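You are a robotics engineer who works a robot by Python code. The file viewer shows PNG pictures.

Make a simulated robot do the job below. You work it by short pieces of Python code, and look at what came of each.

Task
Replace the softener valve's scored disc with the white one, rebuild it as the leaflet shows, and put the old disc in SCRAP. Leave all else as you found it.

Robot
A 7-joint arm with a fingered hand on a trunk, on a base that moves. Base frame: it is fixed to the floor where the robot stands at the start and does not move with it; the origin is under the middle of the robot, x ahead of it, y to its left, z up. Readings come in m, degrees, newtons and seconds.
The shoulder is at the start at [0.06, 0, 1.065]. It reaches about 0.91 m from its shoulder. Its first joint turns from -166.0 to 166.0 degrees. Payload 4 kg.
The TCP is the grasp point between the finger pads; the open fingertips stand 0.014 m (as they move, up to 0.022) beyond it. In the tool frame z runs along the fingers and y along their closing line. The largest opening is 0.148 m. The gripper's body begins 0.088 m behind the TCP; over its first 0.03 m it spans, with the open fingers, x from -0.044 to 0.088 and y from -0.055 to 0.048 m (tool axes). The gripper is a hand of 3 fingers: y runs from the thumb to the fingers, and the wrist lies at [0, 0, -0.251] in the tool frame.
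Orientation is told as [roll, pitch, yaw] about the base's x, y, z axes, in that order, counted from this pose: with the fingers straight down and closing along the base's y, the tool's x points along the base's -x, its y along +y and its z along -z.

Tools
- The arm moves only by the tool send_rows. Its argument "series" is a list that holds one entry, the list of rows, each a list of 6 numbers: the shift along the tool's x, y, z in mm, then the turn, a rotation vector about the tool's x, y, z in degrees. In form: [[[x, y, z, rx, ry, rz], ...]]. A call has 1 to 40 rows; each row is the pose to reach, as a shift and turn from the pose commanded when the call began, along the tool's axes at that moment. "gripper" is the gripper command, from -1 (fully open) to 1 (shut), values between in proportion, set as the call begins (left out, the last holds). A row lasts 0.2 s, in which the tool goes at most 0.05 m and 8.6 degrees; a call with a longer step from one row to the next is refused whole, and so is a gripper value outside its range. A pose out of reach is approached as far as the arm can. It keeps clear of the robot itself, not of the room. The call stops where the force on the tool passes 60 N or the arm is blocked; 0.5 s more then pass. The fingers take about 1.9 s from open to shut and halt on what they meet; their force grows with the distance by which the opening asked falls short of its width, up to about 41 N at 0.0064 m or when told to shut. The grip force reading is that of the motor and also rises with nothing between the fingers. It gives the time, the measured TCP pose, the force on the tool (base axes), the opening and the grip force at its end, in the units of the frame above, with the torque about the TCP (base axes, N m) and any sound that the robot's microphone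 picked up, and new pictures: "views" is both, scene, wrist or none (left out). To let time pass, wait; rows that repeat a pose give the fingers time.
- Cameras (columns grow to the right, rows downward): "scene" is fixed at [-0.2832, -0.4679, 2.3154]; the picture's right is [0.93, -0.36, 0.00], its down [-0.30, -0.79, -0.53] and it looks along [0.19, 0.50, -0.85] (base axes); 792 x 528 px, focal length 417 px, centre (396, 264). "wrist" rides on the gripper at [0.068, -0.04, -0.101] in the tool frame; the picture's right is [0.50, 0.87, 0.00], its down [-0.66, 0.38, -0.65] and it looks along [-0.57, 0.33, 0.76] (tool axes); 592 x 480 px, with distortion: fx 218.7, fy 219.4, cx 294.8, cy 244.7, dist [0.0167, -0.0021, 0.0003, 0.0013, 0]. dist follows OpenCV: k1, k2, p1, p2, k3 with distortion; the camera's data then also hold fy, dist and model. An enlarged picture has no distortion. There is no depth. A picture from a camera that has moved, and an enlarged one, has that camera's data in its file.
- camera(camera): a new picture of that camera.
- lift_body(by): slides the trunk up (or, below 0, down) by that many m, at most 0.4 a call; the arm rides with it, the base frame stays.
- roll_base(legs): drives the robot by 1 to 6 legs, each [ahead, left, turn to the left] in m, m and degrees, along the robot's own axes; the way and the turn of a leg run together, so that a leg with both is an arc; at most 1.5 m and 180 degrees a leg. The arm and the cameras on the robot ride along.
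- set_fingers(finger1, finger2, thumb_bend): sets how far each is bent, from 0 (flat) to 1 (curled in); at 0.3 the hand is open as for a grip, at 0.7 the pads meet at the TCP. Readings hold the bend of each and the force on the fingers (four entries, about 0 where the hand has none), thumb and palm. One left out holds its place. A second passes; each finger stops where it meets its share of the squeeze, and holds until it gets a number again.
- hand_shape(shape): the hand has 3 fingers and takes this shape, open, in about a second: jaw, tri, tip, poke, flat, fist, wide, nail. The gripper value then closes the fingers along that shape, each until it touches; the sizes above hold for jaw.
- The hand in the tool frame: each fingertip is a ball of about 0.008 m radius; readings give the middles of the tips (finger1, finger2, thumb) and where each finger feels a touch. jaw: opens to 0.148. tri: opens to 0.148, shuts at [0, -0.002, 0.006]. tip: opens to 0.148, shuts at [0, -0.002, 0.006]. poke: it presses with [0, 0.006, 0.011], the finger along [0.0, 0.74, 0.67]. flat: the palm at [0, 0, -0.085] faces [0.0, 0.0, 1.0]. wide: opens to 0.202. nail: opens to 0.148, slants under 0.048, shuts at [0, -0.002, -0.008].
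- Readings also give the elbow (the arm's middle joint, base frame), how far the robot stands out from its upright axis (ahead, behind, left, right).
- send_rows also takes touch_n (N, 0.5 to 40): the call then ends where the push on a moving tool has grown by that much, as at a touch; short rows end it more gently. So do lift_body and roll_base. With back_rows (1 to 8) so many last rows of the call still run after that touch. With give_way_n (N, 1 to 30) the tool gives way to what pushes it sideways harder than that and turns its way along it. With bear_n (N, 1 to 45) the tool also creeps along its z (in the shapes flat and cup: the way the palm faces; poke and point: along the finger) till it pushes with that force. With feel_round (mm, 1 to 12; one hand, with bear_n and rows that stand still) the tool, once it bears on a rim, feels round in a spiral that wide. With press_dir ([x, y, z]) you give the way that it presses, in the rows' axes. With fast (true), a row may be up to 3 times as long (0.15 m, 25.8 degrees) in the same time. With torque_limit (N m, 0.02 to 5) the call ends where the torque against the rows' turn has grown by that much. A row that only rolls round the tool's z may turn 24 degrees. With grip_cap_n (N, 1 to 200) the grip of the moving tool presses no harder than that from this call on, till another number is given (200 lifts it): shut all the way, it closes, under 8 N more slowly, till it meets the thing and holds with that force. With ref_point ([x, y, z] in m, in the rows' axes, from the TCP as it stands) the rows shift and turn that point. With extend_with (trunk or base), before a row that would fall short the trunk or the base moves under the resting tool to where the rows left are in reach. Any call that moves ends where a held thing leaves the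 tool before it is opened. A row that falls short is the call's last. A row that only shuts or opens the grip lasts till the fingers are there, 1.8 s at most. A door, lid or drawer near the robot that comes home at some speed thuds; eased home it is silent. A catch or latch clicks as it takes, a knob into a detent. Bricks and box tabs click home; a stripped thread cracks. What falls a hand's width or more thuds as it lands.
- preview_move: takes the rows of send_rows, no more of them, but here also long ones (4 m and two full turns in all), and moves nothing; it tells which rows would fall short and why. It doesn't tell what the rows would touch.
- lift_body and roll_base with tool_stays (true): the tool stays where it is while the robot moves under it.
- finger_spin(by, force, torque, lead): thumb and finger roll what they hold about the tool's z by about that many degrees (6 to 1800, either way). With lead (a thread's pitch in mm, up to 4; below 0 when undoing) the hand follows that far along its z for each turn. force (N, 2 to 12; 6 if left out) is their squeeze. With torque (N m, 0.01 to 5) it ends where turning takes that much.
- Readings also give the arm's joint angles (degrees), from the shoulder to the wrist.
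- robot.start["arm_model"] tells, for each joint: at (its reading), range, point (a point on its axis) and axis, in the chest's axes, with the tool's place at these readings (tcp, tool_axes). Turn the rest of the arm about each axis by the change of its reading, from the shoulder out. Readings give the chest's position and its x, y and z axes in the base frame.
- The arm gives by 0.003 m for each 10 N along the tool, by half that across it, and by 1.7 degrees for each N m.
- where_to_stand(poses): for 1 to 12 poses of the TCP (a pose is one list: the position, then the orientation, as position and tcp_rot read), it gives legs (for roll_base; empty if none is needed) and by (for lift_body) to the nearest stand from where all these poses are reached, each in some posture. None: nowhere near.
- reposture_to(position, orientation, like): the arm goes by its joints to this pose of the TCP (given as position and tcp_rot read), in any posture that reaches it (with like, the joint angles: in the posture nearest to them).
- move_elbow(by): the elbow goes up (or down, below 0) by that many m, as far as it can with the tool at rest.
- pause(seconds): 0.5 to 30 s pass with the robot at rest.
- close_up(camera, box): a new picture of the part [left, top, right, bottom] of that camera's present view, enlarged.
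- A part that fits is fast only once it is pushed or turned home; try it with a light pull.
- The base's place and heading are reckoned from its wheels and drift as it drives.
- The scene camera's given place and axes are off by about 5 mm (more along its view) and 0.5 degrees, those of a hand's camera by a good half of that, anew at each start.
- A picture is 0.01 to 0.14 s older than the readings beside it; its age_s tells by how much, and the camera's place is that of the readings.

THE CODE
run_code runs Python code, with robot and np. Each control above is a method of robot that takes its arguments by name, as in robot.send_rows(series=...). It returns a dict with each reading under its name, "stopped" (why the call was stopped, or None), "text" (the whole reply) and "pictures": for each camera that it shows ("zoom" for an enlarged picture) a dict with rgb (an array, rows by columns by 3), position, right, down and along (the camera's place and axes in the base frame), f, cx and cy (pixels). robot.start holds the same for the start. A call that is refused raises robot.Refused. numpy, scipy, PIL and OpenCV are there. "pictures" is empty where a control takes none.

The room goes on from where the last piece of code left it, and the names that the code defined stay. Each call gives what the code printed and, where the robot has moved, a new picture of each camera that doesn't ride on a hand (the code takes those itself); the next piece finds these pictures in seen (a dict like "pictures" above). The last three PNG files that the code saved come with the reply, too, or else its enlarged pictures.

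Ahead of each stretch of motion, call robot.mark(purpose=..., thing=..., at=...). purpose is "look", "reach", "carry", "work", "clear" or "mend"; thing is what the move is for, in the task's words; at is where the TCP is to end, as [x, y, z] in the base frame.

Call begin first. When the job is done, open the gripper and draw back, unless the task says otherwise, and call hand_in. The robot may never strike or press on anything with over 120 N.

Request:
begin()

```text
The code runs in /workdir/runs/start0.
time: 0.0
position: [0.4006, 0.0714, 1.2424]
tcp_rot: [-0.1, 0.1, 0.0]
ft_force: [0.7, -0.3, 0.8]
ft_torque: [-0.01, 0.01, 0.01]
grip_width: 0.1479
grasp_force: 0.1
shape: jaw
bend: [0.3, 0.3, 0.3]
finger forces: [0.0, 0.0, 0.0, 0.0, 0.0, 0.0]
fingertips: [[0.0716, 0.0405, 0.0056], [-0.0716, 0.0408, 0.0062], [-0.0004, -0.0825, 0.0051]]
joint angles: [-13.8, -0.5, -1.9, 80.7, 0.0, 99.8, -78.1]
elbow: [0.0931, 0.0073, 1.4004]
trunk travel left (down, up): [-0.5, 0.09]
robot x, y, heading: [-0.0013, -0.0006, 0.2]
stands out: [0.482, 0.285, 0.319, 0.261]
chest position: [0.0001, -0.0, 1.0644]
chest axes: [[1.0, 0.0, 0.0], [0.0, 1.0, -0.0001], [0.0, 0.0001, 1.0]]
at 0 s; pictures: scene
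```

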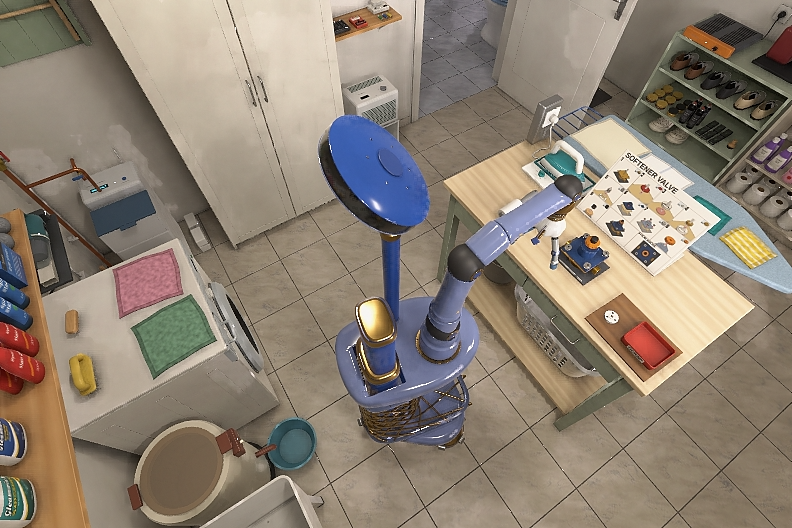

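```python
from PIL import Image
import cv2, json
def save(p,name):
    Image.fromarray(np.asarray(p['rgb']).astype(np.uint8)).save(name)
r=robot.close_up(camera='scene',box=[575,140,725,280]); save(r['pictures']['zoom'],'a.png')
r=robot.close_up(camera='scene',box=[545,220,625,300]); save(r['pictures']['zoom'],'b.png')
r=robot.camera(camera='wrist'); save(r['pictures']['wrist'],'c.png')
print(robot.start.keys()); print(robot.start['arm_model'])
print({k:v for k,v in r['pictures']['wrist'].items() if k!='rgb'})
```

```text
dict_keys(['stopped', 'text', 'time', 'position', 'tcp_rot', 'ft_force', 'ft_torque', 'grip_width', 'grasp_force', 'shape', 'bend', 'finger forces', 'fingertips', 'joint angles', 'elbow', 'trunk travel left (down, up)', 'robot x, y, heading', 'stands out', 'chest position', 'chest axes', 'pictures', 'arm_model'])
{'at': [-13.78, -0.46, -1.92, 80.68, -0.02, 99.78, -78.15], 'range': [[-164.0, 164.0], [-84.0, 118.0], [-147.0, 147.0], [2.0, 147.0], [-164.0, 164.0], [-115.0, 115.0], [-172.0, 172.0]], 'point': [[0.06, -0.0001, -0.1617], [0.06, -0.0001, 0.0002], [0.0592, -0.0003, 0.1012], [0.0931, 0.0067, 0.3371], [0.1868, 0.0264, 0.3906], [0.3989, 0.071, 0.428], [0.3989, 0.0709, 0.358]], 'axis': [[0.0, 0.0001, -1.0], [-0.2382, 0.9712, 0.0001], [-0.0078, -0.002, 1.0], [-0.2056, 0.9786, 0.0003], [0.9644, 0.2025, 0.1698], [-0.2055, 0.9787, -0.0001], [0.0, -0.0001, -1.0]], 'slides': [False, False, False, False, False, False, False], 'tcp': [0.3989, 0.0709, 0.1773], 'tool_axes': [[-1.0, -0.0001, 0.0], [-0.0001, 1.0, -0.0001], [0.0, -0.0001, -1.0]]}
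{'position': array([0.3296, 0.0306, 1.3438]), 'right': array([-5.004e-01,  8.658e-01, -5.000e-04]), 'down': array([0.6558, 0.3793, 0.6527]), 'along': array([ 0.5654,  0.3263, -0.7575]), 'f': 218.7, 'cx': 294.8, 'cy': 244.7, 'fy': 219.4, 'dist': array([ 0.0167, -0.0021,  0.0003,  0.0013,  0.    ]), 'model': 'radial', 'age_s': 0.045}
at 0 s; pictures: a.png, b.png, c.png
```

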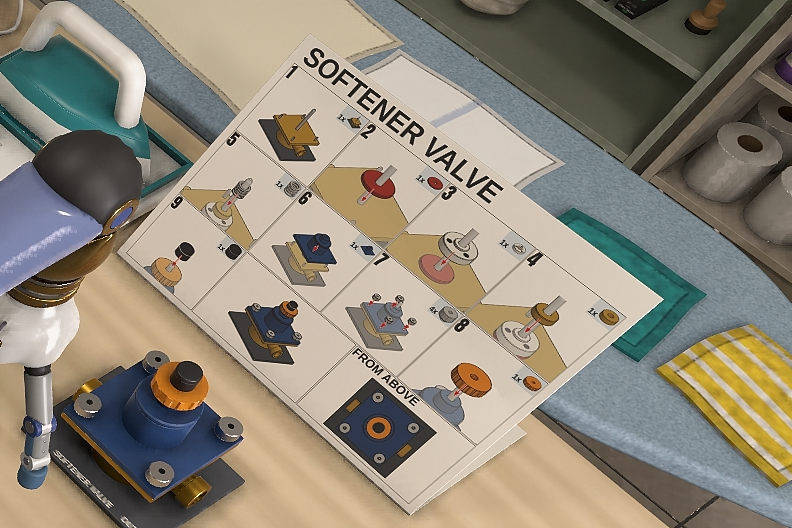

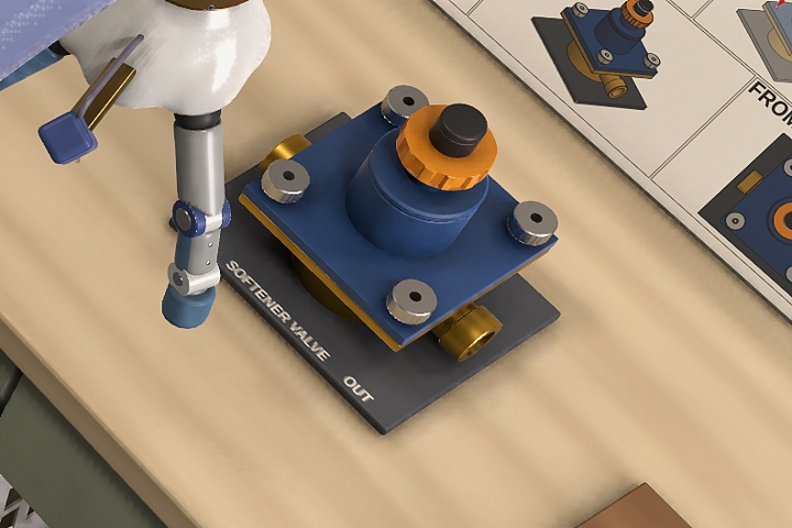

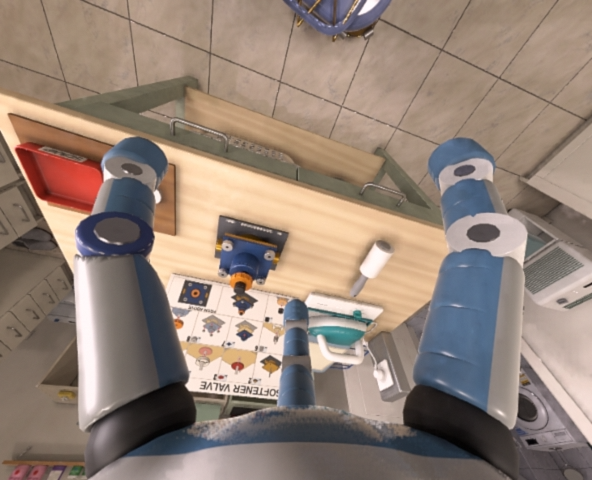

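```python
r=robot.close_up(camera='scene',box=[598,150,668,215]); save(r['pictures']['zoom'],'a.png')
r=robot.close_up(camera='scene',box=[640,170,715,240]); save(r['pictures']['zoom'],'b.png')
r=robot.close_up(camera='scene',box=[605,200,690,275]); save(r['pictures']['zoom'],'c.png')
```

```text
at 0 s; pictures: a.png, b.png, c.png
```

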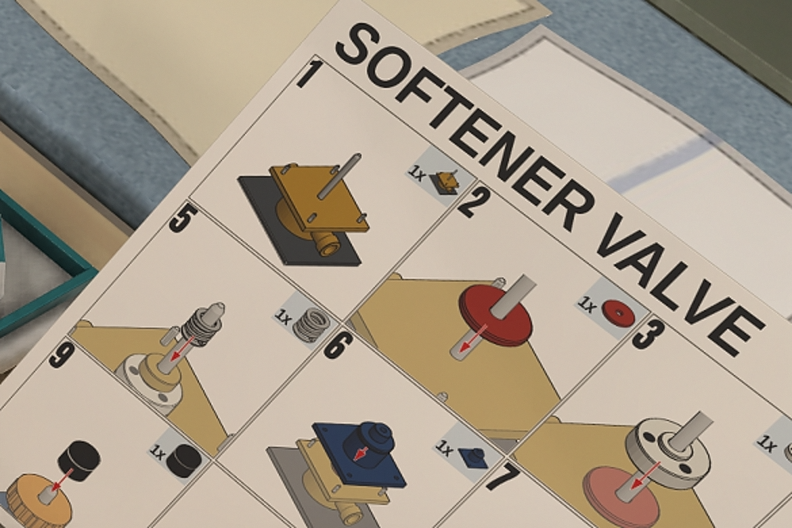

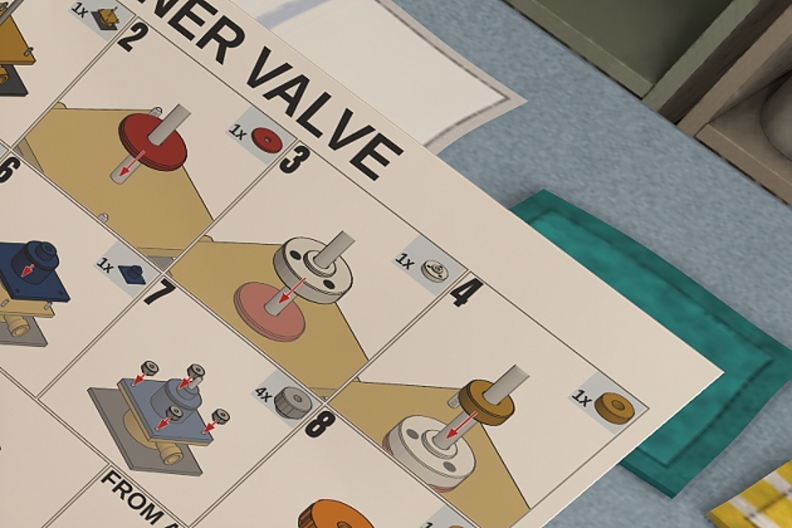

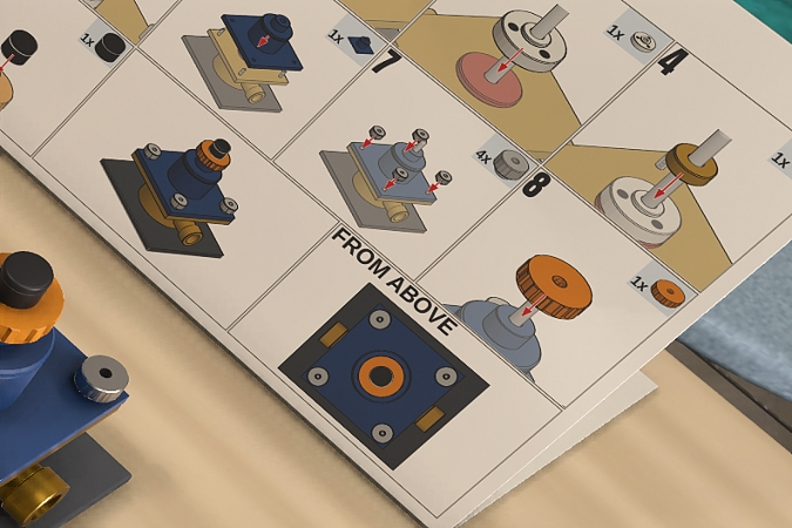

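```python
r=robot.close_up(camera='scene',box=[575,285,695,385]); save(r['pictures']['zoom'],'a.png')
r=robot.close_up(camera='scene',box=[440,120,760,400]); save(r['pictures']['zoom'],'b.png')
r=robot.close_up(camera='wrist',box=[180,190,420,330]); save(r['pictures']['zoom'],'c.png')
print({k:v for k,v in r['pictures']['zoom'].items() if k!='rgb'})
print({k:v for k,v in robot.start['pictures']['scene'].items() if k!='rgb'})
```

```text
{'position': array([0.3296, 0.0306, 1.3438]), 'right': array([-5.004e-01,  8.658e-01, -5.000e-04]), 'down': array([0.6558, 0.3793, 0.6527]), 'along': array([ 0.5654,  0.3263, -0.7575]), 'f': 542.0, 'cx': 283.8, 'cy': 203.6, 'age_s': 0.045}
{'position': array([-0.2832, -0.4679,  2.3154]), 'right': array([ 0.9347, -0.3556,  0.    ]), 'down': array([-0.301 , -0.7912, -0.5324]), 'along': array([ 0.1893,  0.4976, -0.8465]), 'f': 416.9, 'cx': 396.0, 'cy': 264.0, 'age_s': 0.114}
at 0 s; pictures: a.png, b.png, c.png
```

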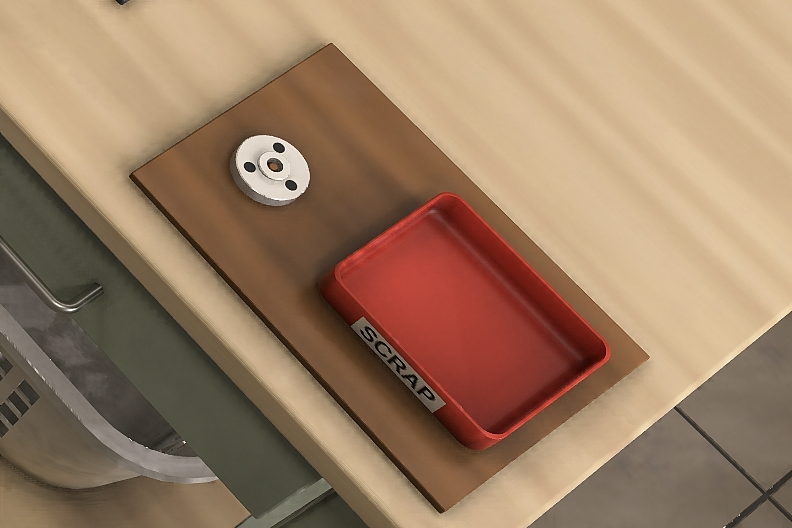

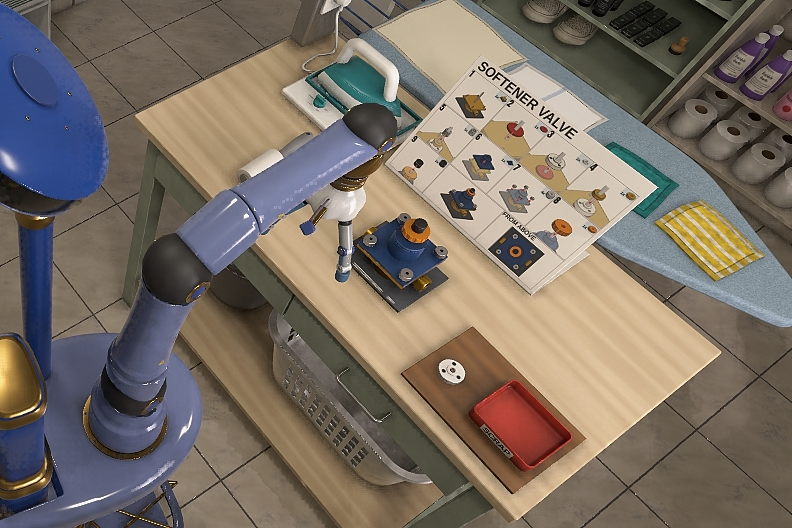

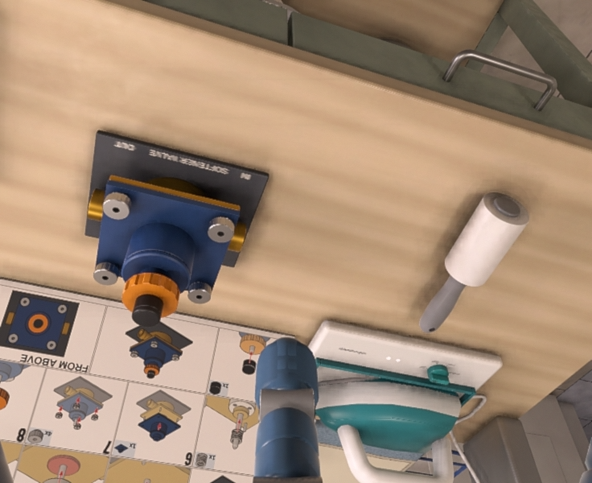

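```python
def zoom(cam,box,name=None):
    p=robot.close_up(camera=cam,box=[int(b) for b in box])['pictures']['zoom']
    if name: save(p,name)
    return p
def ray(p,u,v):
    if 'dist' in p and p.get('dist') is not None:
        K=np.array([[p['f'],0,p['cx']],[0,p.get('fy',p['f']),p['cy']],[0,0,1]])
        x,y=cv2.undistortPoints(np.array([[[u,v]]],float),K,np.array(p['dist']))[0,0]
    else:
        x=(u-p['cx'])/p['f']; y=(v-p['cy'])/p['f']
    d=np.array(p['along'])+x*np.array(p['right'])+y*np.array(p['down'])
    return np.array(p['position'],float), d/np.linalg.norm(d)
def proj(p,X):
    X=np.atleast_2d(X)-np.array(p['position'])
    c=np.stack([X@np.array(p['right']),X@np.array(p['down']),X@np.array(p['along'])],1)
    if 'dist' in p and p.get('dist') is not None:
        K=np.array([[p['f'],0,p['cx']],[0,p.get('fy',p['f']),p['cy']],[0,0,1]])
        return cv2.projectPoints(c,np.zeros(3),np.zeros(3),K,np.array(p['dist']))[0][:,0]
    return np.stack([p['cx']+p['f']*c[:,0]/c[:,2],p['cy']+p['f']*c[:,1]/c[:,2]],1)
def tri(*obs):
    A=np.zeros((3,3));b=np.zeros(3);rs=[]
    for p,u,v in obs:
        o,d=ray(p,u,v); M=np.eye(3)-np.outer(d,d); A+=M;b+=M@o; rs.append((o,M))
    X=np.linalg.solve(A,b)
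    return X,[round(float(np.linalg.norm(M@(X-o)))*1000,1) for o,M in rs]
def onz(p,u,v,z):
    o,d=ray(p,u,v); return o+d*(z-o[2])/d[2]
np.set_printoptions(precision=4,suppress=True,linewidth=160)
S0=zoom('scene',[550,225,620,290],'a.png')
W0=zoom('wrist',[205,208,300,302],'b.png')
for p in (S0,W0): print(p['rgb'].shape,{k:v for k,v in p.items() if k!='rgb'})
```

```text
(528, 792, 3) {'position': array([-0.2832, -0.4679,  2.3154]), 'right': array([ 0.9347, -0.3556,  0.    ]), 'down': array([-0.301 , -0.7912, -0.5324]), 'along': array([ 0.1893,  0.4976, -0.8465]), 'f': 3386.3, 'cx': -1139.3, 'cy': 316.8, 'age_s': 0.114}
(483, 592, 3) {'position': array([0.3296, 0.0306, 1.3438]), 'right': array([-0.5004,  0.8658, -0.0005]), 'down': array([0.6558, 0.3793, 0.6527]), 'along': array([ 0.5654,  0.3263, -0.7575]), 'f': 1127.5, 'cx': 513.6, 'cy': 188.4, 'age_s': 0.045}
at 0 s; pictures: a.png, b.png
```

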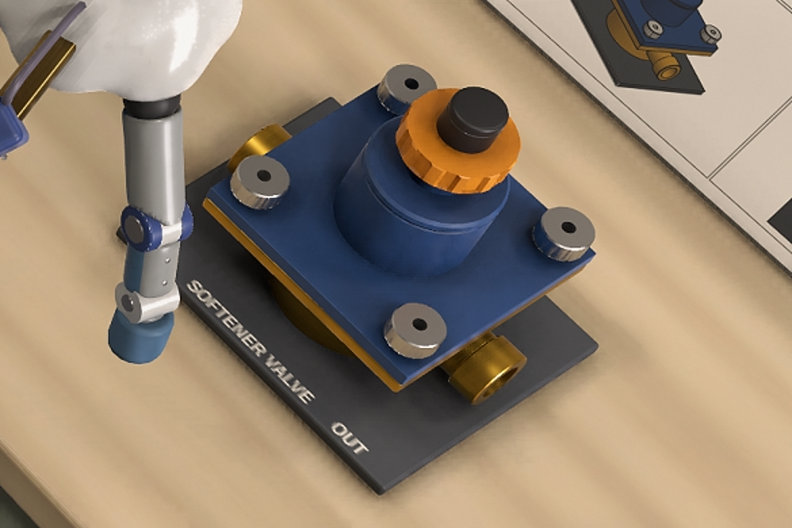

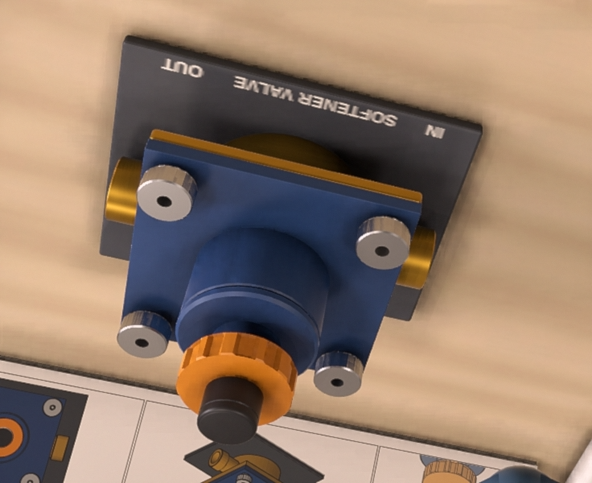

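```python
pts={'nut_out_near':((419,324),(164,201)),'nut_in_near':((263,175),(382,251)),'nut_out_far':((569,227),(142,342)),'nut_in_far':((411,85),(337,382)),
'cap':((478,108),(227,422)),'base_out_near':((380,490),(124,40)),'base_out_far':((598,346),(100,254)),'cover_out_near':((403,378),(146,146))}
P={}
for k,(a,b) in pts.items():
    P[k],e=tri((S0,*a),(W0,*b)); print(k,P[k],e)
import itertools
for a,b in itertools.combinations([k for k in P if 'nut' in k],2): print(a,b,np.linalg.norm(P[a]-P[b]), np.degrees(np.arctan2(*(P[b]-P[a])[[1,0]])))
```

```text
nut_out_near [0.7067 0.0634 0.9572] [1.5, 1.5]
nut_in_near [0.6917 0.1664 0.9496] [1.3, 1.3]
nut_out_far [0.8097 0.0857 0.9537] [1.4, 1.4]
nut_in_far [0.7917 0.1873 0.9499] [0.5, 0.5]
cap [0.7496 0.1255 1.0296] [1.6, 1.6]
base_out_near [0.6859 0.0185 0.8855] [1.5, 1.5]
base_out_far [0.8394 0.0512 0.8795] [1.4, 1.4]
cover_out_near [0.6926 0.0465 0.9426] [1.5, 1.5]
nut_out_near nut_in_near 0.10430643278318401 98.24473862582096
nut_out_near nut_out_far 0.10545137350654352 12.217989570894755
nut_out_near nut_in_far 0.15042193565628773 55.52116040004327
nut_in_near nut_out_far 0.14292078790100254 -34.368039614099565
nut_in_near nut_in_far 0.10213179074857902 11.808076142652036
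nut_out_far nut_in_far 0.1031907484201893 100.02562641851645
at 0 s; pictures: none, as the robot has not moved
```

```python
SC=robot.start['pictures']['scene']
for z in (0.86,0.88):
  print('z',z)
  for k,(u,v) in dict(tab_near_left=(444,181),tab_near_right=(645,395),tab_far_right=(753,307),disc=(612,317),tray=(649,345),leaf_bl=(578,208),leaf_br=(654,276),board1=(584,318),board2=(622,293),board3=(682,353),board4=(644,382),roller=(510,207)).items():
    print(' ',k,onz(SC,u,v,z))
print(onz(SC,560,428,0),onz(SC,440,278,0))
W=robot.camera(camera='wrist')['pictures']['wrist']
for k,(a,b) in dict(board1=((584,318),(175,165)),board2=((622,293),(176,236)),board4=((644,382),(8,114))).items(): print(k,tri((SC,*a),(W,*b)))
zoom('scene',[320,280,500,460],'a.png');
zoom('wrist',[0,60,300,300],'b.png');
```

```text
z 0.86
  tab_near_left [0.4181 0.7392 0.86  ]
  tab_near_right [ 0.6542 -0.4154  0.86  ]
  tab_far_right [ 1.2646 -0.2879  0.86  ]
  disc [ 0.7282 -0.1292  0.86  ]
  tray [ 0.7863 -0.2717  0.86  ]
  leaf_bl [0.9145 0.3746 0.86  ]
  leaf_br [ 0.9987 -0.0377  0.86  ]
  board1 [ 0.6259 -0.0947  0.86  ]
  board2 [ 0.8288 -0.0564  0.86  ]
  board3 [ 0.8783 -0.3394  0.86  ]
  board4 [ 0.6803 -0.3772  0.86  ]
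  roller [0.6311 0.4887 0.86  ]
z 0.88
  tab_near_left [0.4085 0.7226 0.88  ]
  tab_near_right [ 0.6413 -0.4161  0.88  ]
  tab_far_right [ 1.2434 -0.2904  0.88  ]
  disc [ 0.7143 -0.1338  0.88  ]
  tray [ 0.7716 -0.2744  0.88  ]
  leaf_bl [0.8981 0.3631 0.88  ]
  leaf_br [ 0.9811 -0.0436  0.88  ]
  board1 [ 0.6134 -0.0998  0.88  ]
  board2 [ 0.8135 -0.0621  0.88  ]
  board3 [ 0.8623 -0.3412  0.88  ]
  board4 [ 0.667  -0.3785  0.88  ]
  roller [0.6185 0.4756 0.88  ]
[ 0.6785 -0.366   0.    ] [0.461  0.6933 0.    ]
board1 (array([ 0.6097, -0.1008,  0.8835]), [1.2, 1.2])
board2 (array([ 0.8124, -0.0627,  0.8792]), [1.5, 1.5])
board4 (array([ 0.665 , -0.3787,  0.8824]), [0.3, 0.3])
at 0 s; pictures: a.png, b.png
```

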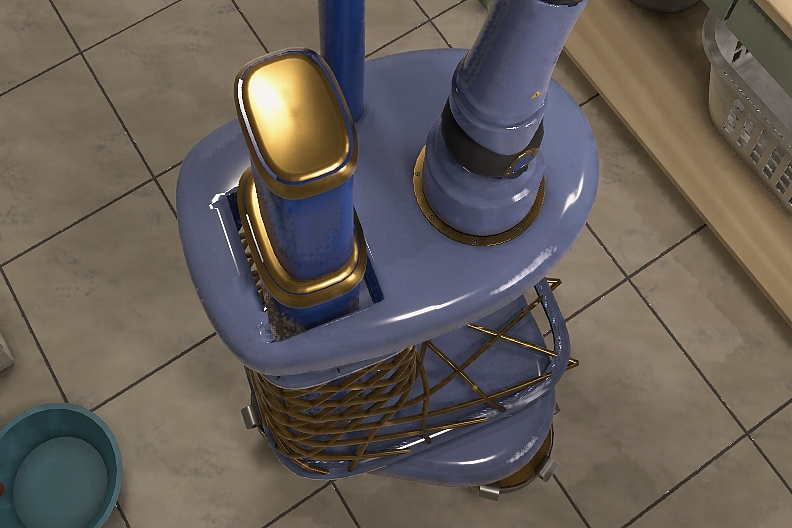

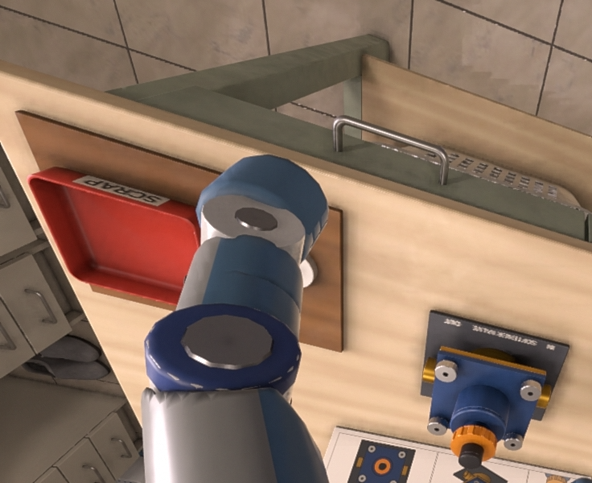

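```python
from scipy.spatial.transform import Rotation as Rot
R0=np.array([[-1,0,0],[0,1,0],[0,0,-1.]])
def Rof(rpy): return Rot.from_euler('xyz',rpy,degrees=True).as_matrix()@R0
def show(r,keys=('time','stopped','position','tcp_rot','ft_force','ft_torque','grip_width','grasp_force','finger forces')):
    print(' | '.join(f"{k}: {r.get(k)}" for k in keys))
robot.mark(purpose='reach',thing='softener valve',at=[0.58,0.11,1.242])
r=robot.roll_base(legs=[[0.197,-0.060,11.3]])
print(r['text'])
LAST=r
W1=zoom('wrist',[200,160,360,300],'a.png')
W1f=robot.camera(camera='wrist')['pictures']['wrist']; save(W1f,'b.png')
```

```text
time: 2.3
position: [0.5656, 0.1091, 1.2423]
tcp_rot: [0.0, 0.0, 11.7]
ft_force: [-0.6, 0.1, -0.2]
ft_torque: [-0.02, -0.02, 0.0]
grip_width: 0.1479
grasp_force: 0.0
shape: jaw
bend: [0.3, 0.3, 0.3]
finger forces: [0.0, 0.0, 0.0, 0.0, 0.0, 0.1]
fingertips: [[0.0716, 0.0405, 0.0056], [-0.0716, 0.0408, 0.0062], [-0.0004, -0.0825, 0.0051]]
joint angles: [-13.8, -0.5, -1.9, 80.7, 0.0, 99.8, -78.1]
elbow: [0.2803, -0.0168, 1.4035]
trunk travel left (down, up): [-0.5, 0.09]
robot x, y, heading: [0.1917, -0.0399, 11.6]
stands out: [0.481, 0.344, 0.32, 0.302]
chest position: [0.1884, -0.0399, 1.0652]
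chest axes: [[0.9794, 0.2019, 0.0001], [-0.2019, 0.9794, -0.0001], [-0.0001, 0.0001, 1.0]]
at 2 s; pictures: scene, a.png, b.png
```

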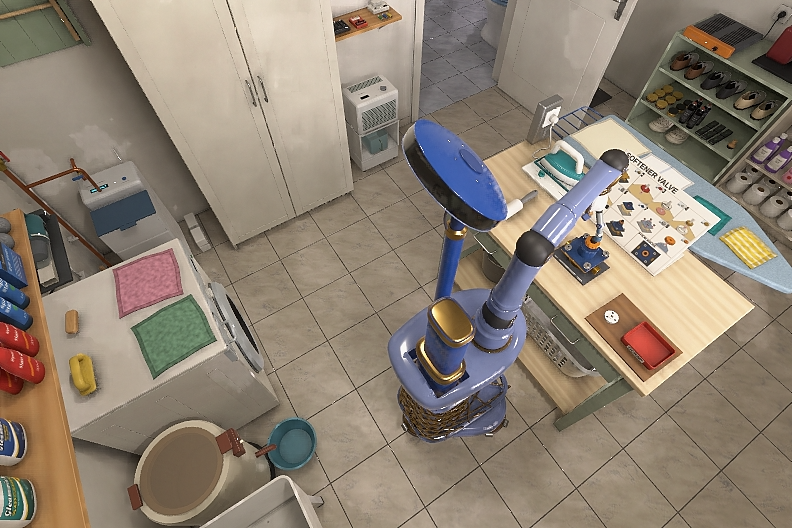

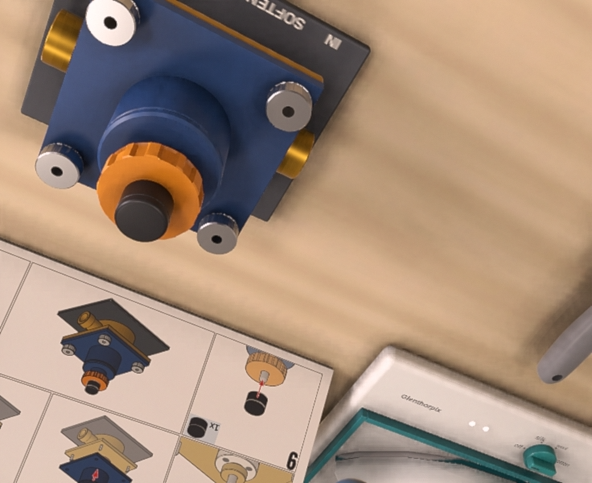

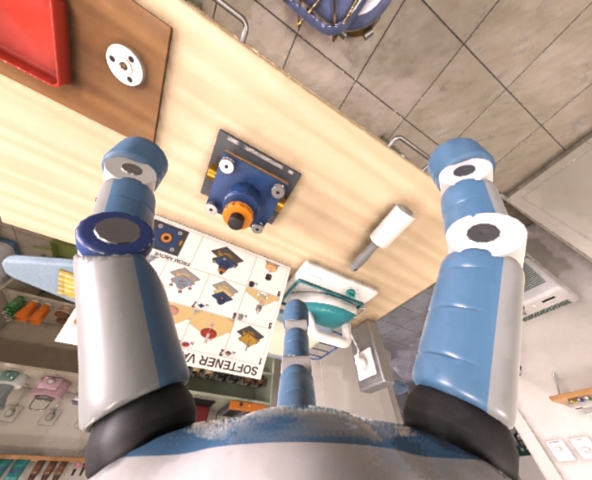

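```python
W1=zoom('wrist',[190,125,310,245],'a.png')
W1d=zoom('wrist',[85,25,175,105],'b.png')
W1l=zoom('wrist',[140,215,300,385],'c.png')
```

```text
at 2 s; pictures: a.png, b.png, c.png
```

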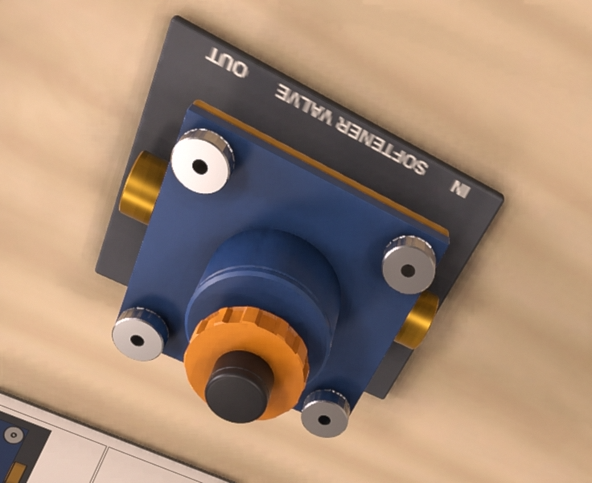

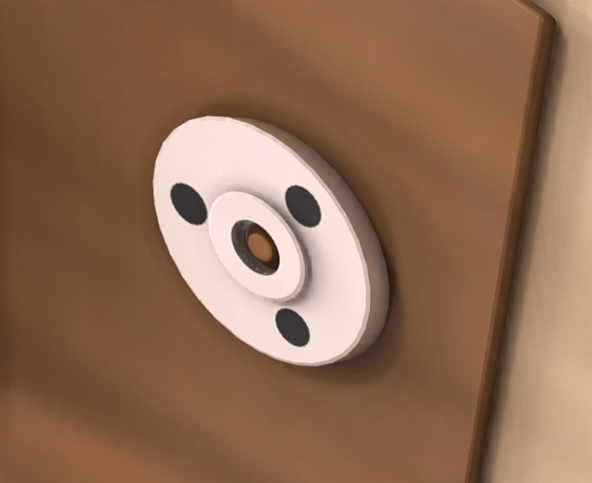

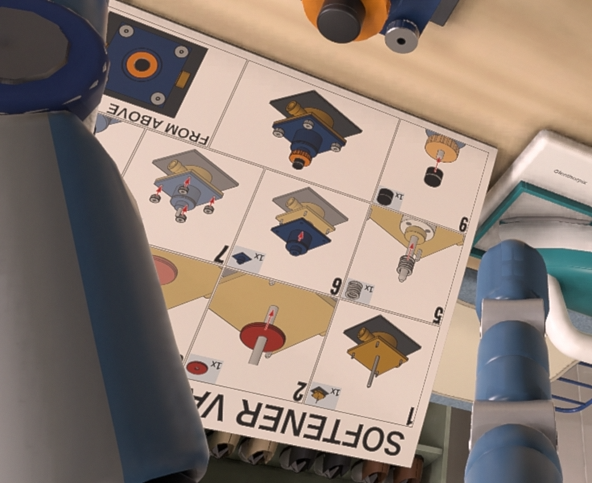

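```python
w1={'nut_out_near':(200,166),'nut_in_near':(408,270),'nut_out_far':(136,340),'nut_in_far':(324,420),'cap':(237,396),'base_out_near':(174,17),'base_out_far':(96,270)}
for k,c in w1.items():
    a,b=pts[k]
    print(k,tri((W0,*b),(W1,*c)),tri((S0,*a),(W1,*c)))
for z in (0.945,0.955):
    q=[onz(W1,*w1[k],z) for k in list(w1)[:4]]
    print(z,np.array(q),np.mean(q,0),[round(np.linalg.norm(q[i]-q[j]),4) for i,j in ((0,1),(0,2),(1,3),(2,3))])
print(robot.where_to_stand(poses=[[0.75,0.125,1.12,0,0,11.5],[0.81,0.086,0.95,0,0,11.5],[0.714,-0.134,0.89,0,0,11.5],[0.77,-0.27,0.92,0,0,11.5],[0.7,0.33,0.89,0,0,11.5],[0.62,0.1,0.885,0,0,11.5]])['text'])
```

```text
nut_out_near (array([0.6955, 0.0638, 0.9664]), [2.0, 2.0]) (array([0.7014, 0.0641, 0.9613]), [3.7, 3.7])
nut_in_near (array([0.673 , 0.1607, 0.9688]), [1.9, 1.9]) (array([0.6713, 0.1576, 0.977 ]), [3.4, 3.4])
nut_out_far (array([0.7956, 0.0851, 0.9636]), [1.8, 1.8]) (array([0.8091, 0.0877, 0.9509]), [3.2, 3.2])
nut_in_far (array([0.7711, 0.1821, 0.9674]), [2.2, 2.2]) (array([0.7892, 0.1898, 0.9479]), [3.9, 3.9])
cap (array([0.7335, 0.123 , 1.0406]), [2.3, 2.3]) (array([0.7485, 0.1282, 1.0265]), [3.7, 3.7])
base_out_near (array([0.6801, 0.0204, 0.8899]), [2.1, 2.1]) (array([0.6842, 0.0204, 0.8859]), [3.3, 3.3])
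base_out_far (array([0.8237, 0.052 , 0.8918]), [2.1, 2.1]) (array([0.8386, 0.0533, 0.8764]), [3.7, 3.7])
0.945 [[0.706  0.0662 0.945 ]
 [0.6836 0.1694 0.945 ]
 [0.8095 0.0883 0.945 ]
 [0.787  0.192  0.945 ]] [0.7465 0.129  0.945 ] [np.float64(0.1055), np.float64(0.1058), np.float64(0.1059), np.float64(0.1061)]
0.955 [[0.701  0.066  0.955 ]
 [0.6791 0.1665 0.955 ]
 [0.8018 0.0875 0.955 ]
 [0.78   0.1886 0.955 ]] [0.7405 0.1272 0.955 ] [np.float64(0.1029), np.float64(0.1032), np.float64(0.1032), np.float64(0.1034)]
legs: [[0.075, 0.0, 0.0]]
by: 0.0
at 2 s; pictures: scene
```

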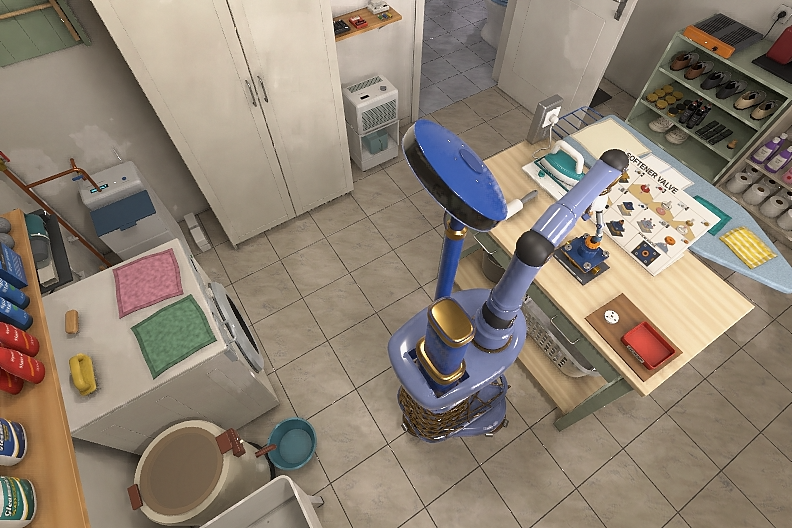

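```python
def pose_of(r): return np.array(r['position'],float),Rof(r['tcp_rot'])
def rowto(p0,R0_,p,R):
    return list(np.round(R0_.T@(np.array(p)-p0)*1000,3))+list(np.round(Rot.from_matrix(R0_.T@R).as_rotvec(degrees=True),3))
p0,Rr=pose_of(LAST)
for q in [[0.745,0.128,1.12],[0.745,0.128,1.03],[0.805,0.086,0.95],[0.805,0.086,1.05],[0.785,0.19,0.95],[0.785,0.19,1.05],[0.714,-0.134,0.89],[0.77,-0.27,0.92],[0.75,-0.26,0.96],[0.7,0.33,0.89],[0.62,0.1,0.885]]:
    t=robot.preview_move(series=[[[float(x) for x in rowto(p0,Rr,q,Rof([0,0,11.7]))]]])
    print(q,t['text'].replace('\n',' ; '),'||',robot.where_to_stand(poses=[q+[0,0,11.7]])['text'].replace('\n',' ; '))
```

```text
[0.745, 0.128, 1.12] every row is in reach ; fingertips at the last pose, as now bent (base frame): [[0.667, 0.154, 1.114], [0.806, 0.183, 1.114], [0.761, 0.048, 1.114]] || legs: [[0.075, 0.0, 0.0]] ; by: 0.0
[0.745, 0.128, 1.03] every row is in reach ; fingertips at the last pose, as now bent (base frame): [[0.667, 0.154, 1.024], [0.806, 0.183, 1.024], [0.761, 0.048, 1.024]] || legs: [[0.075, 0.0, 0.0]] ; by: 0.0
[0.805, 0.086, 0.95] every row is in reach ; fingertips at the last pose, as now bent (base frame): [[0.727, 0.112, 0.944], [0.866, 0.141, 0.944], [0.821, 0.006, 0.944]] || legs: [[0.075, 0.0, 0.0]] ; by: 0.0
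[0.805, 0.086, 1.05] every row is in reach ; fingertips at the last pose, as now bent (base frame): [[0.727, 0.112, 1.044], [0.866, 0.141, 1.044], [0.821, 0.006, 1.044]] || legs: [[0.075, 0.0, 0.0]] ; by: 0.0
[0.785, 0.19, 0.95] every row is in reach ; fingertips at the last pose, as now bent (base frame): [[0.707, 0.216, 0.944], [0.846, 0.245, 0.944], [0.801, 0.11, 0.944]] || legs: [[0.075, 0.0, 0.0]] ; by: 0.0
[0.785, 0.19, 1.05] every row is in reach ; fingertips at the last pose, as now bent (base frame): [[0.707, 0.216, 1.044], [0.846, 0.245, 1.044], [0.801, 0.11, 1.044]] || legs: [[0.075, 0.075, 0.0]] ; by: 0.0
[0.714, -0.134, 0.89] every row is in reach ; fingertips at the last pose, as now bent (base frame): [[0.635, -0.108, 0.884], [0.775, -0.079, 0.884], [0.73, -0.214, 0.884]] || legs: [] ; by: 0.0
[0.77, -0.27, 0.92] every row is in reach ; fingertips at the last pose, as now bent (base frame): [[0.691, -0.244, 0.914], [0.831, -0.215, 0.914], [0.786, -0.35, 0.914]] || legs: [[0.075, 0.0, 0.0]] ; by: 0.0
[0.75, -0.26, 0.96] every row is in reach ; fingertips at the last pose, as now bent (base frame): [[0.671, -0.234, 0.954], [0.81, -0.205, 0.954], [0.766, -0.34, 0.954]] || legs: [[0.075, 0.0, 0.0]] ; by: 0.0
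[0.7, 0.33, 0.89] every row is in reach ; fingertips at the last pose, as now bent (base frame): [[0.622, 0.356, 0.884], [0.761, 0.385, 0.884], [0.716, 0.25, 0.884]] || legs: [[0.075, 0.0, 0.0]] ; by: 0.0
[0.62, 0.1, 0.885] every row is in reach ; fingertips at the last pose, as now bent (base frame): [[0.542, 0.126, 0.879], [0.681, 0.155, 0.879], [0.636, 0.02, 0.879]] || legs: [] ; by: 0.0
at 2 s; pictures: scene
```

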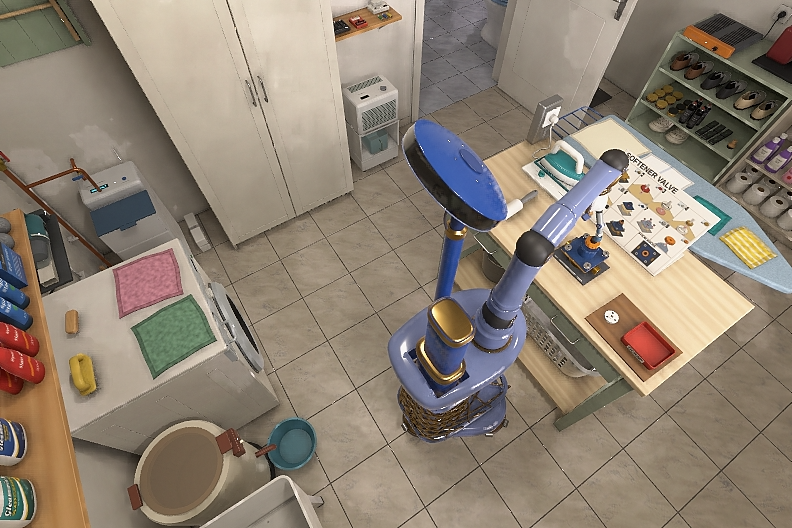

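```python
YAW=11.7
LOG=[]
def gval(w): return float(np.clip(1-2*w/0.148,-1,1))
def upd(r):
    global LAST
    LAST=r; LOG.append({k:v for k,v in r.items() if k!='pictures'}); return r
def path_rows(wps,yaw=None,vmax=0.042,wmax=7.5,blend=0.03,R1=None,nmin=2,turn=(0,1)):
    p0,Ra=pose_of(LAST)
    Rb=R1 if R1 is not None else (Rof([0,0,yaw]) if yaw is not None else Ra)
    Ps=[p0]+[np.array(w,float) for w in wps]
    dense=[Ps[0]]
    for i in range(1,len(Ps)-1):
        a,b,c=Ps[i-1],Ps[i],Ps[i+1]
        la,lc=np.linalg.norm(a-b),np.linalg.norm(c-b)
        if la<1e-6 or lc<1e-6: continue
        A=b+(a-b)/la*min(blend,la*0.5); C=b+(c-b)/lc*min(blend,lc*0.5)
        for s in np.linspace(0,1,12): dense.append((1-s)**2*A+2*s*(1-s)*b+s*s*C)
    dense.append(Ps[-1]); dense=np.array(dense)
    cum=np.r_[0,np.cumsum(np.linalg.norm(np.diff(dense,axis=0),axis=1))]; L=cum[-1]
    rv=Rot.from_matrix(Ra.T@Rb).as_rotvec(degrees=True); ang=np.linalg.norm(rv)
    for n in range(nmin,41):
        t=np.arange(0,n+1)/n
        s=0.45*t+0.55*(0.5-0.5*np.cos(np.pi*t))
        sr=np.clip((s-turn[0])/(turn[1]-turn[0]),0,1)
        if np.max(np.diff(s))*L<=vmax and np.max(np.diff(sr))*ang<=wmax: break
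    rows=[]
    for si,sri in zip(s[1:],sr[1:]):
        p=np.array([np.interp(si*L,cum,dense[:,k]) for k in range(3)])
        rows.append([float(x) for x in np.r_[np.round(Ra.T@(p-p0)*1000,3),np.round(rv*sri,3)]])
    return rows
def go(wps,yaw=None,w=None,vmax=0.042,wmax=7.5,blend=0.03,R1=None,nmin=2,turn=(0,1),hold=0,**kw):
    rows=path_rows(wps,yaw,vmax,wmax,blend,R1,nmin,turn); rows+= [rows[-1]]*hold
    if w is not None: kw['gripper']=gval(w)
    r=upd(robot.send_rows(series=[rows],**kw)); show(r); return r
def rel(rows,w=None,**kw):
    if w is not None: kw['gripper']=gval(w)
    r=upd(robot.send_rows(series=[[[float(x) for x in q] for q in rows]],**kw)); show(r); return r
def wrist(name=None):
    p=robot.camera(camera='wrist')['pictures']['wrist']
    if name: save(p,name)
    p['tcp']=pose_of(LAST); return p
def wzoom(X,half=60,name=None):
    f=wrist(); u,v=proj(f,np.array(X,float))[0]
    hw=half*592/480
    u=np.clip(u,hw,592-hw); v=np.clip(v,half,480-half)
    p=zoom('wrist',[u-hw,v-half,u+hw,v+half],name); p['tcp']=pose_of(LAST); return p
robot.mark(purpose='reach',thing='black cap',at=[0.741,0.127,1.10])
r=upd(robot.hand_shape(shape='tip')); print(r['text'])
r=go([[0.741,0.127,1.10]],yaw=YAW,w=0.06)
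print(r['text'])
W2f=wrist('a.png'); W2=wzoom([0.741,0.127,0.97],100,'b.png')
```

```text
time: 3.2
position: [0.5655, 0.109, 1.2423]
tcp_rot: [0.0, 0.0, 11.7]
ft_force: [0.6, 0.1, -0.2]
ft_torque: [0.02, -0.03, 0.0]
grip_width: 0.1479
grasp_force: 0.0
shape: tip
bend: [0.3, 0.3, 0.3]
finger forces: [0.0, 0.0, 0.0, 0.0, 0.1, 0.1]
fingertips: [[0.0716, 0.0405, 0.0056], [-0.0716, 0.0408, 0.0062], [-0.0004, -0.0825, 0.0051]]
joint angles: [-13.8, -0.5, -1.9, 80.7, 0.0, 99.8, -78.1]
elbow: [0.2804, -0.0171, 1.4026]
trunk travel left (down, up): [-0.5, 0.09]
robot x, y, heading: [0.1914, -0.0399, 11.5]
stands out: [0.482, 0.344, 0.319, 0.302]
chest position: [0.1882, -0.0399, 1.0652]
chest axes: [[0.9794, 0.2018, 0.0], [-0.2018, 0.9794, -0.0001], [0.0, 0.0001, 1.0]]
time: 5.2 | stopped: None | position: [0.7398, 0.1279, 1.1011] | tcp_rot: [0.0, 0.1, 11.7] | ft_force: [-0.8, 0.3, 0.3] | ft_torque: [-0.04, -0.01, -0.01] | grip_width: 0.058 | grasp_force: 0.0 | finger forces: [0.0, 0.0, 0.0, 0.0, 0.0, 0.0]
time: 5.2
position: [0.7398, 0.1279, 1.1011]
tcp_rot: [0.0, 0.1, 11.7]
ft_force: [-0.8, 0.3, 0.3]
ft_torque: [-0.04, -0.01, -0.01]
grip_width: 0.058
grasp_force: 0.0
shape: tip
bend: [0.57, 0.57, 0.53]
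finger forces: [0.0, 0.0, 0.0, 0.0, 0.0, 0.0]
fingertips: [[0.0281, 0.0159, 0.0057], [-0.0286, 0.0162, 0.0056], [0.0003, -0.0393, 0.0063]]
joint angles: [-8.0, 28.3, -3.6, 66.9, 1.7, 84.9, -85.3]
elbow: [0.4326, 0.034, 1.346]
joints allow a turn about the tool's z of: [280.0, -90.0]
trunk travel left (down, up): [-0.5, 0.09]
robot x, y, heading: [0.1914, -0.0399, 11.5]
stands out: [0.64, 0.344, 0.319, 0.302]
chest position: [0.1882, -0.0399, 1.0652]
chest axes: [[0.9794, 0.2018, 0.0], [-0.2018, 0.9794, -0.0001], [0.0, 0.0001, 1.0]]
at 5 s; pictures: scene, a.png, b.png
```

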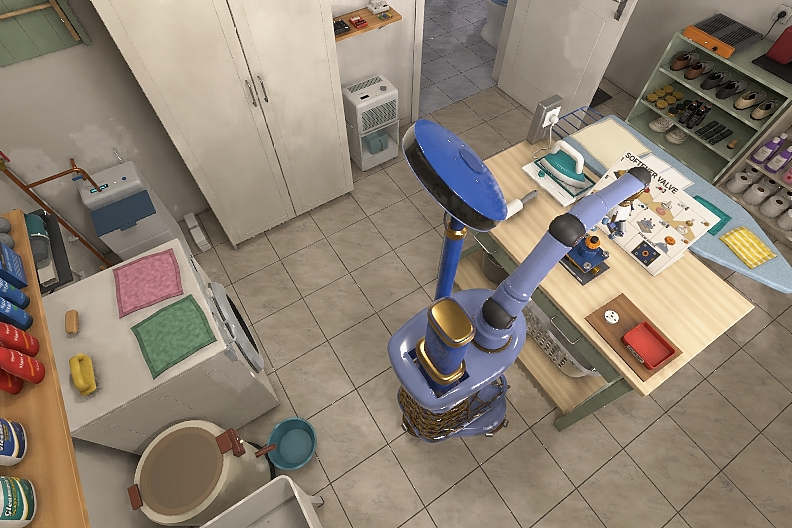

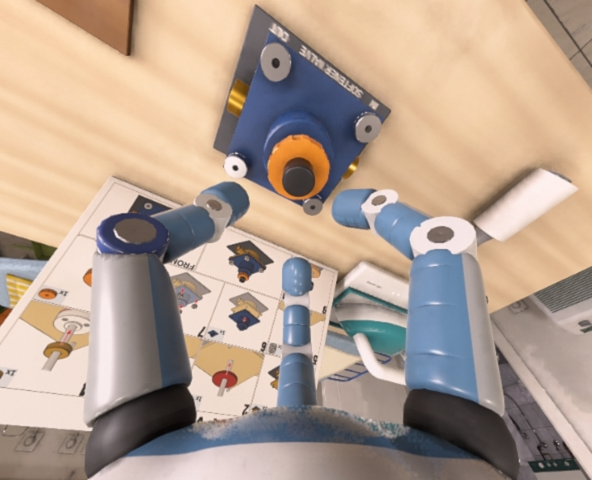

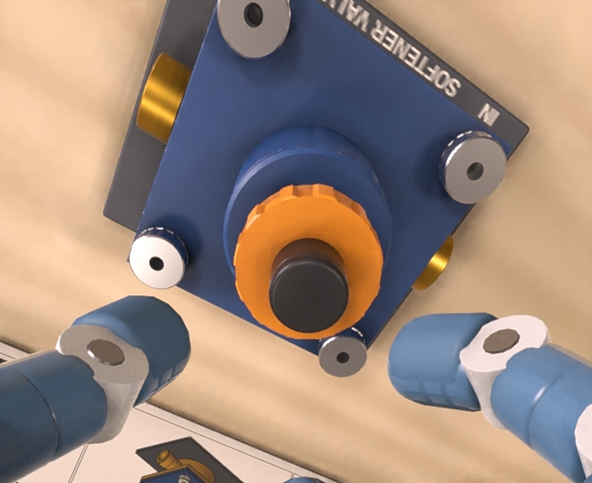

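```python
w2={'nut_out_near':(254,14),'nut_in_near':(474.5,170),'nut_out_far':(156,263),'nut_in_far':(343,357),'cap':(309,296),'base_out_far':(104,215)}
Q={}
for k,c in w2.items():
    Q[k],e=tri((W1,*w1[k]),(W2,*c)); print(k,Q[k],e)
q=np.array([Q[k] for k in list(w2)[:4]]); print(q.mean(0),[round(np.linalg.norm(q[i]-q[j]),4) for i,j in ((0,1),(0,2),(1,3),(2,3))])
print(W2['f'],W2['position'],W1['position'],W1['f'])
W2c=wzoom(Q['cap']-[0,0,0.01],42,'a.png')
print(proj(W2f,[pose_of(LAST)[0]+pose_of(LAST)[1]@np.array(t) for t in LAST['fingertips']]))
```

```text
nut_out_near [0.6935 0.0655 0.9699] [0.2, 0.2]
nut_in_near [0.6726 0.1621 0.9694] [0.4, 0.4]
nut_out_far [0.7902 0.0862 0.9703] [0.1, 0.1]
nut_in_far [0.7693 0.1833 0.9699] [0.3, 0.3]
cap [0.7327 0.125  1.0414] [0.1, 0.1]
base_out_far [0.8234 0.0541 0.8916] [0.0, 0.0]
[0.7314 0.1243 0.9699] [np.float64(0.0989), np.float64(0.0989), np.float64(0.0989), np.float64(0.0993)]
526.8 [0.6794 0.073  1.2028] [0.506  0.0573 1.3431] 885.9
[[345.0866 208.028 ]
 [295.2721 268.1377]
 [235.1445 202.0413]]
at 5 s; pictures: a.png
```

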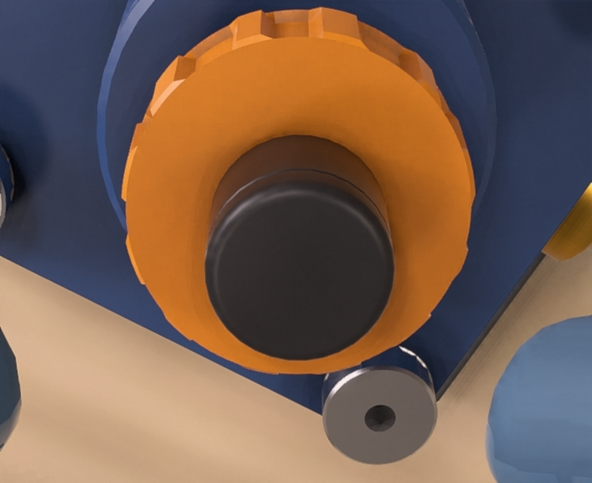

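```python
def circ(c,r,n=72):
    a=np.linspace(0,2*np.pi,n); return np.array(c)+r*np.stack([np.cos(a),np.sin(a),0*a],1)
def overlay(p,circles,name,pts3=(),scale=2):
    im=cv2.resize(np.ascontiguousarray(p['rgb']).astype(np.uint8),None,fx=scale,fy=scale,interpolation=cv2.INTER_CUBIC)
    cols=[(0,255,0),(255,0,255),(0,255,255),(255,255,0),(255,0,0)]
    for i,(x,y,z,r) in enumerate(circles):
        uv=(proj(p,circ([x,y,z],r))+0.5)*scale-0.5
        cv2.polylines(im,[np.round(uv*16).astype(np.int32)],False,cols[i%5],1,cv2.LINE_AA,4)
    for X in pts3:
        u,v=(proj(p,X)[0]+0.5)*scale-0.5; cv2.drawMarker(im,(int(round(u)),int(round(v))),(255,0,0),cv2.MARKER_CROSS,12,1)
    Image.fromarray(im).save(name)
cx,cy=0.7320,0.1247
cs=[(cx,cy,1.0405,0.011),(cx,cy,1.0235,0.011),(cx,cy,1.0235,0.0225),(cx,cy,1.013,0.0225),(cx,cy,0.998,0.0325),(cx,cy,0.958,0.0325)]+[(*Q[k],0.012) for k in list(w2)[:4]]+[(*Q[k][:2],0.958,0.012) for k in list(w2)[:4]]
overlay(W1,cs,'a.png'); overlay(W2,cs,'b.png')
```

```text
at 5 s; pictures: a.png, b.png
```

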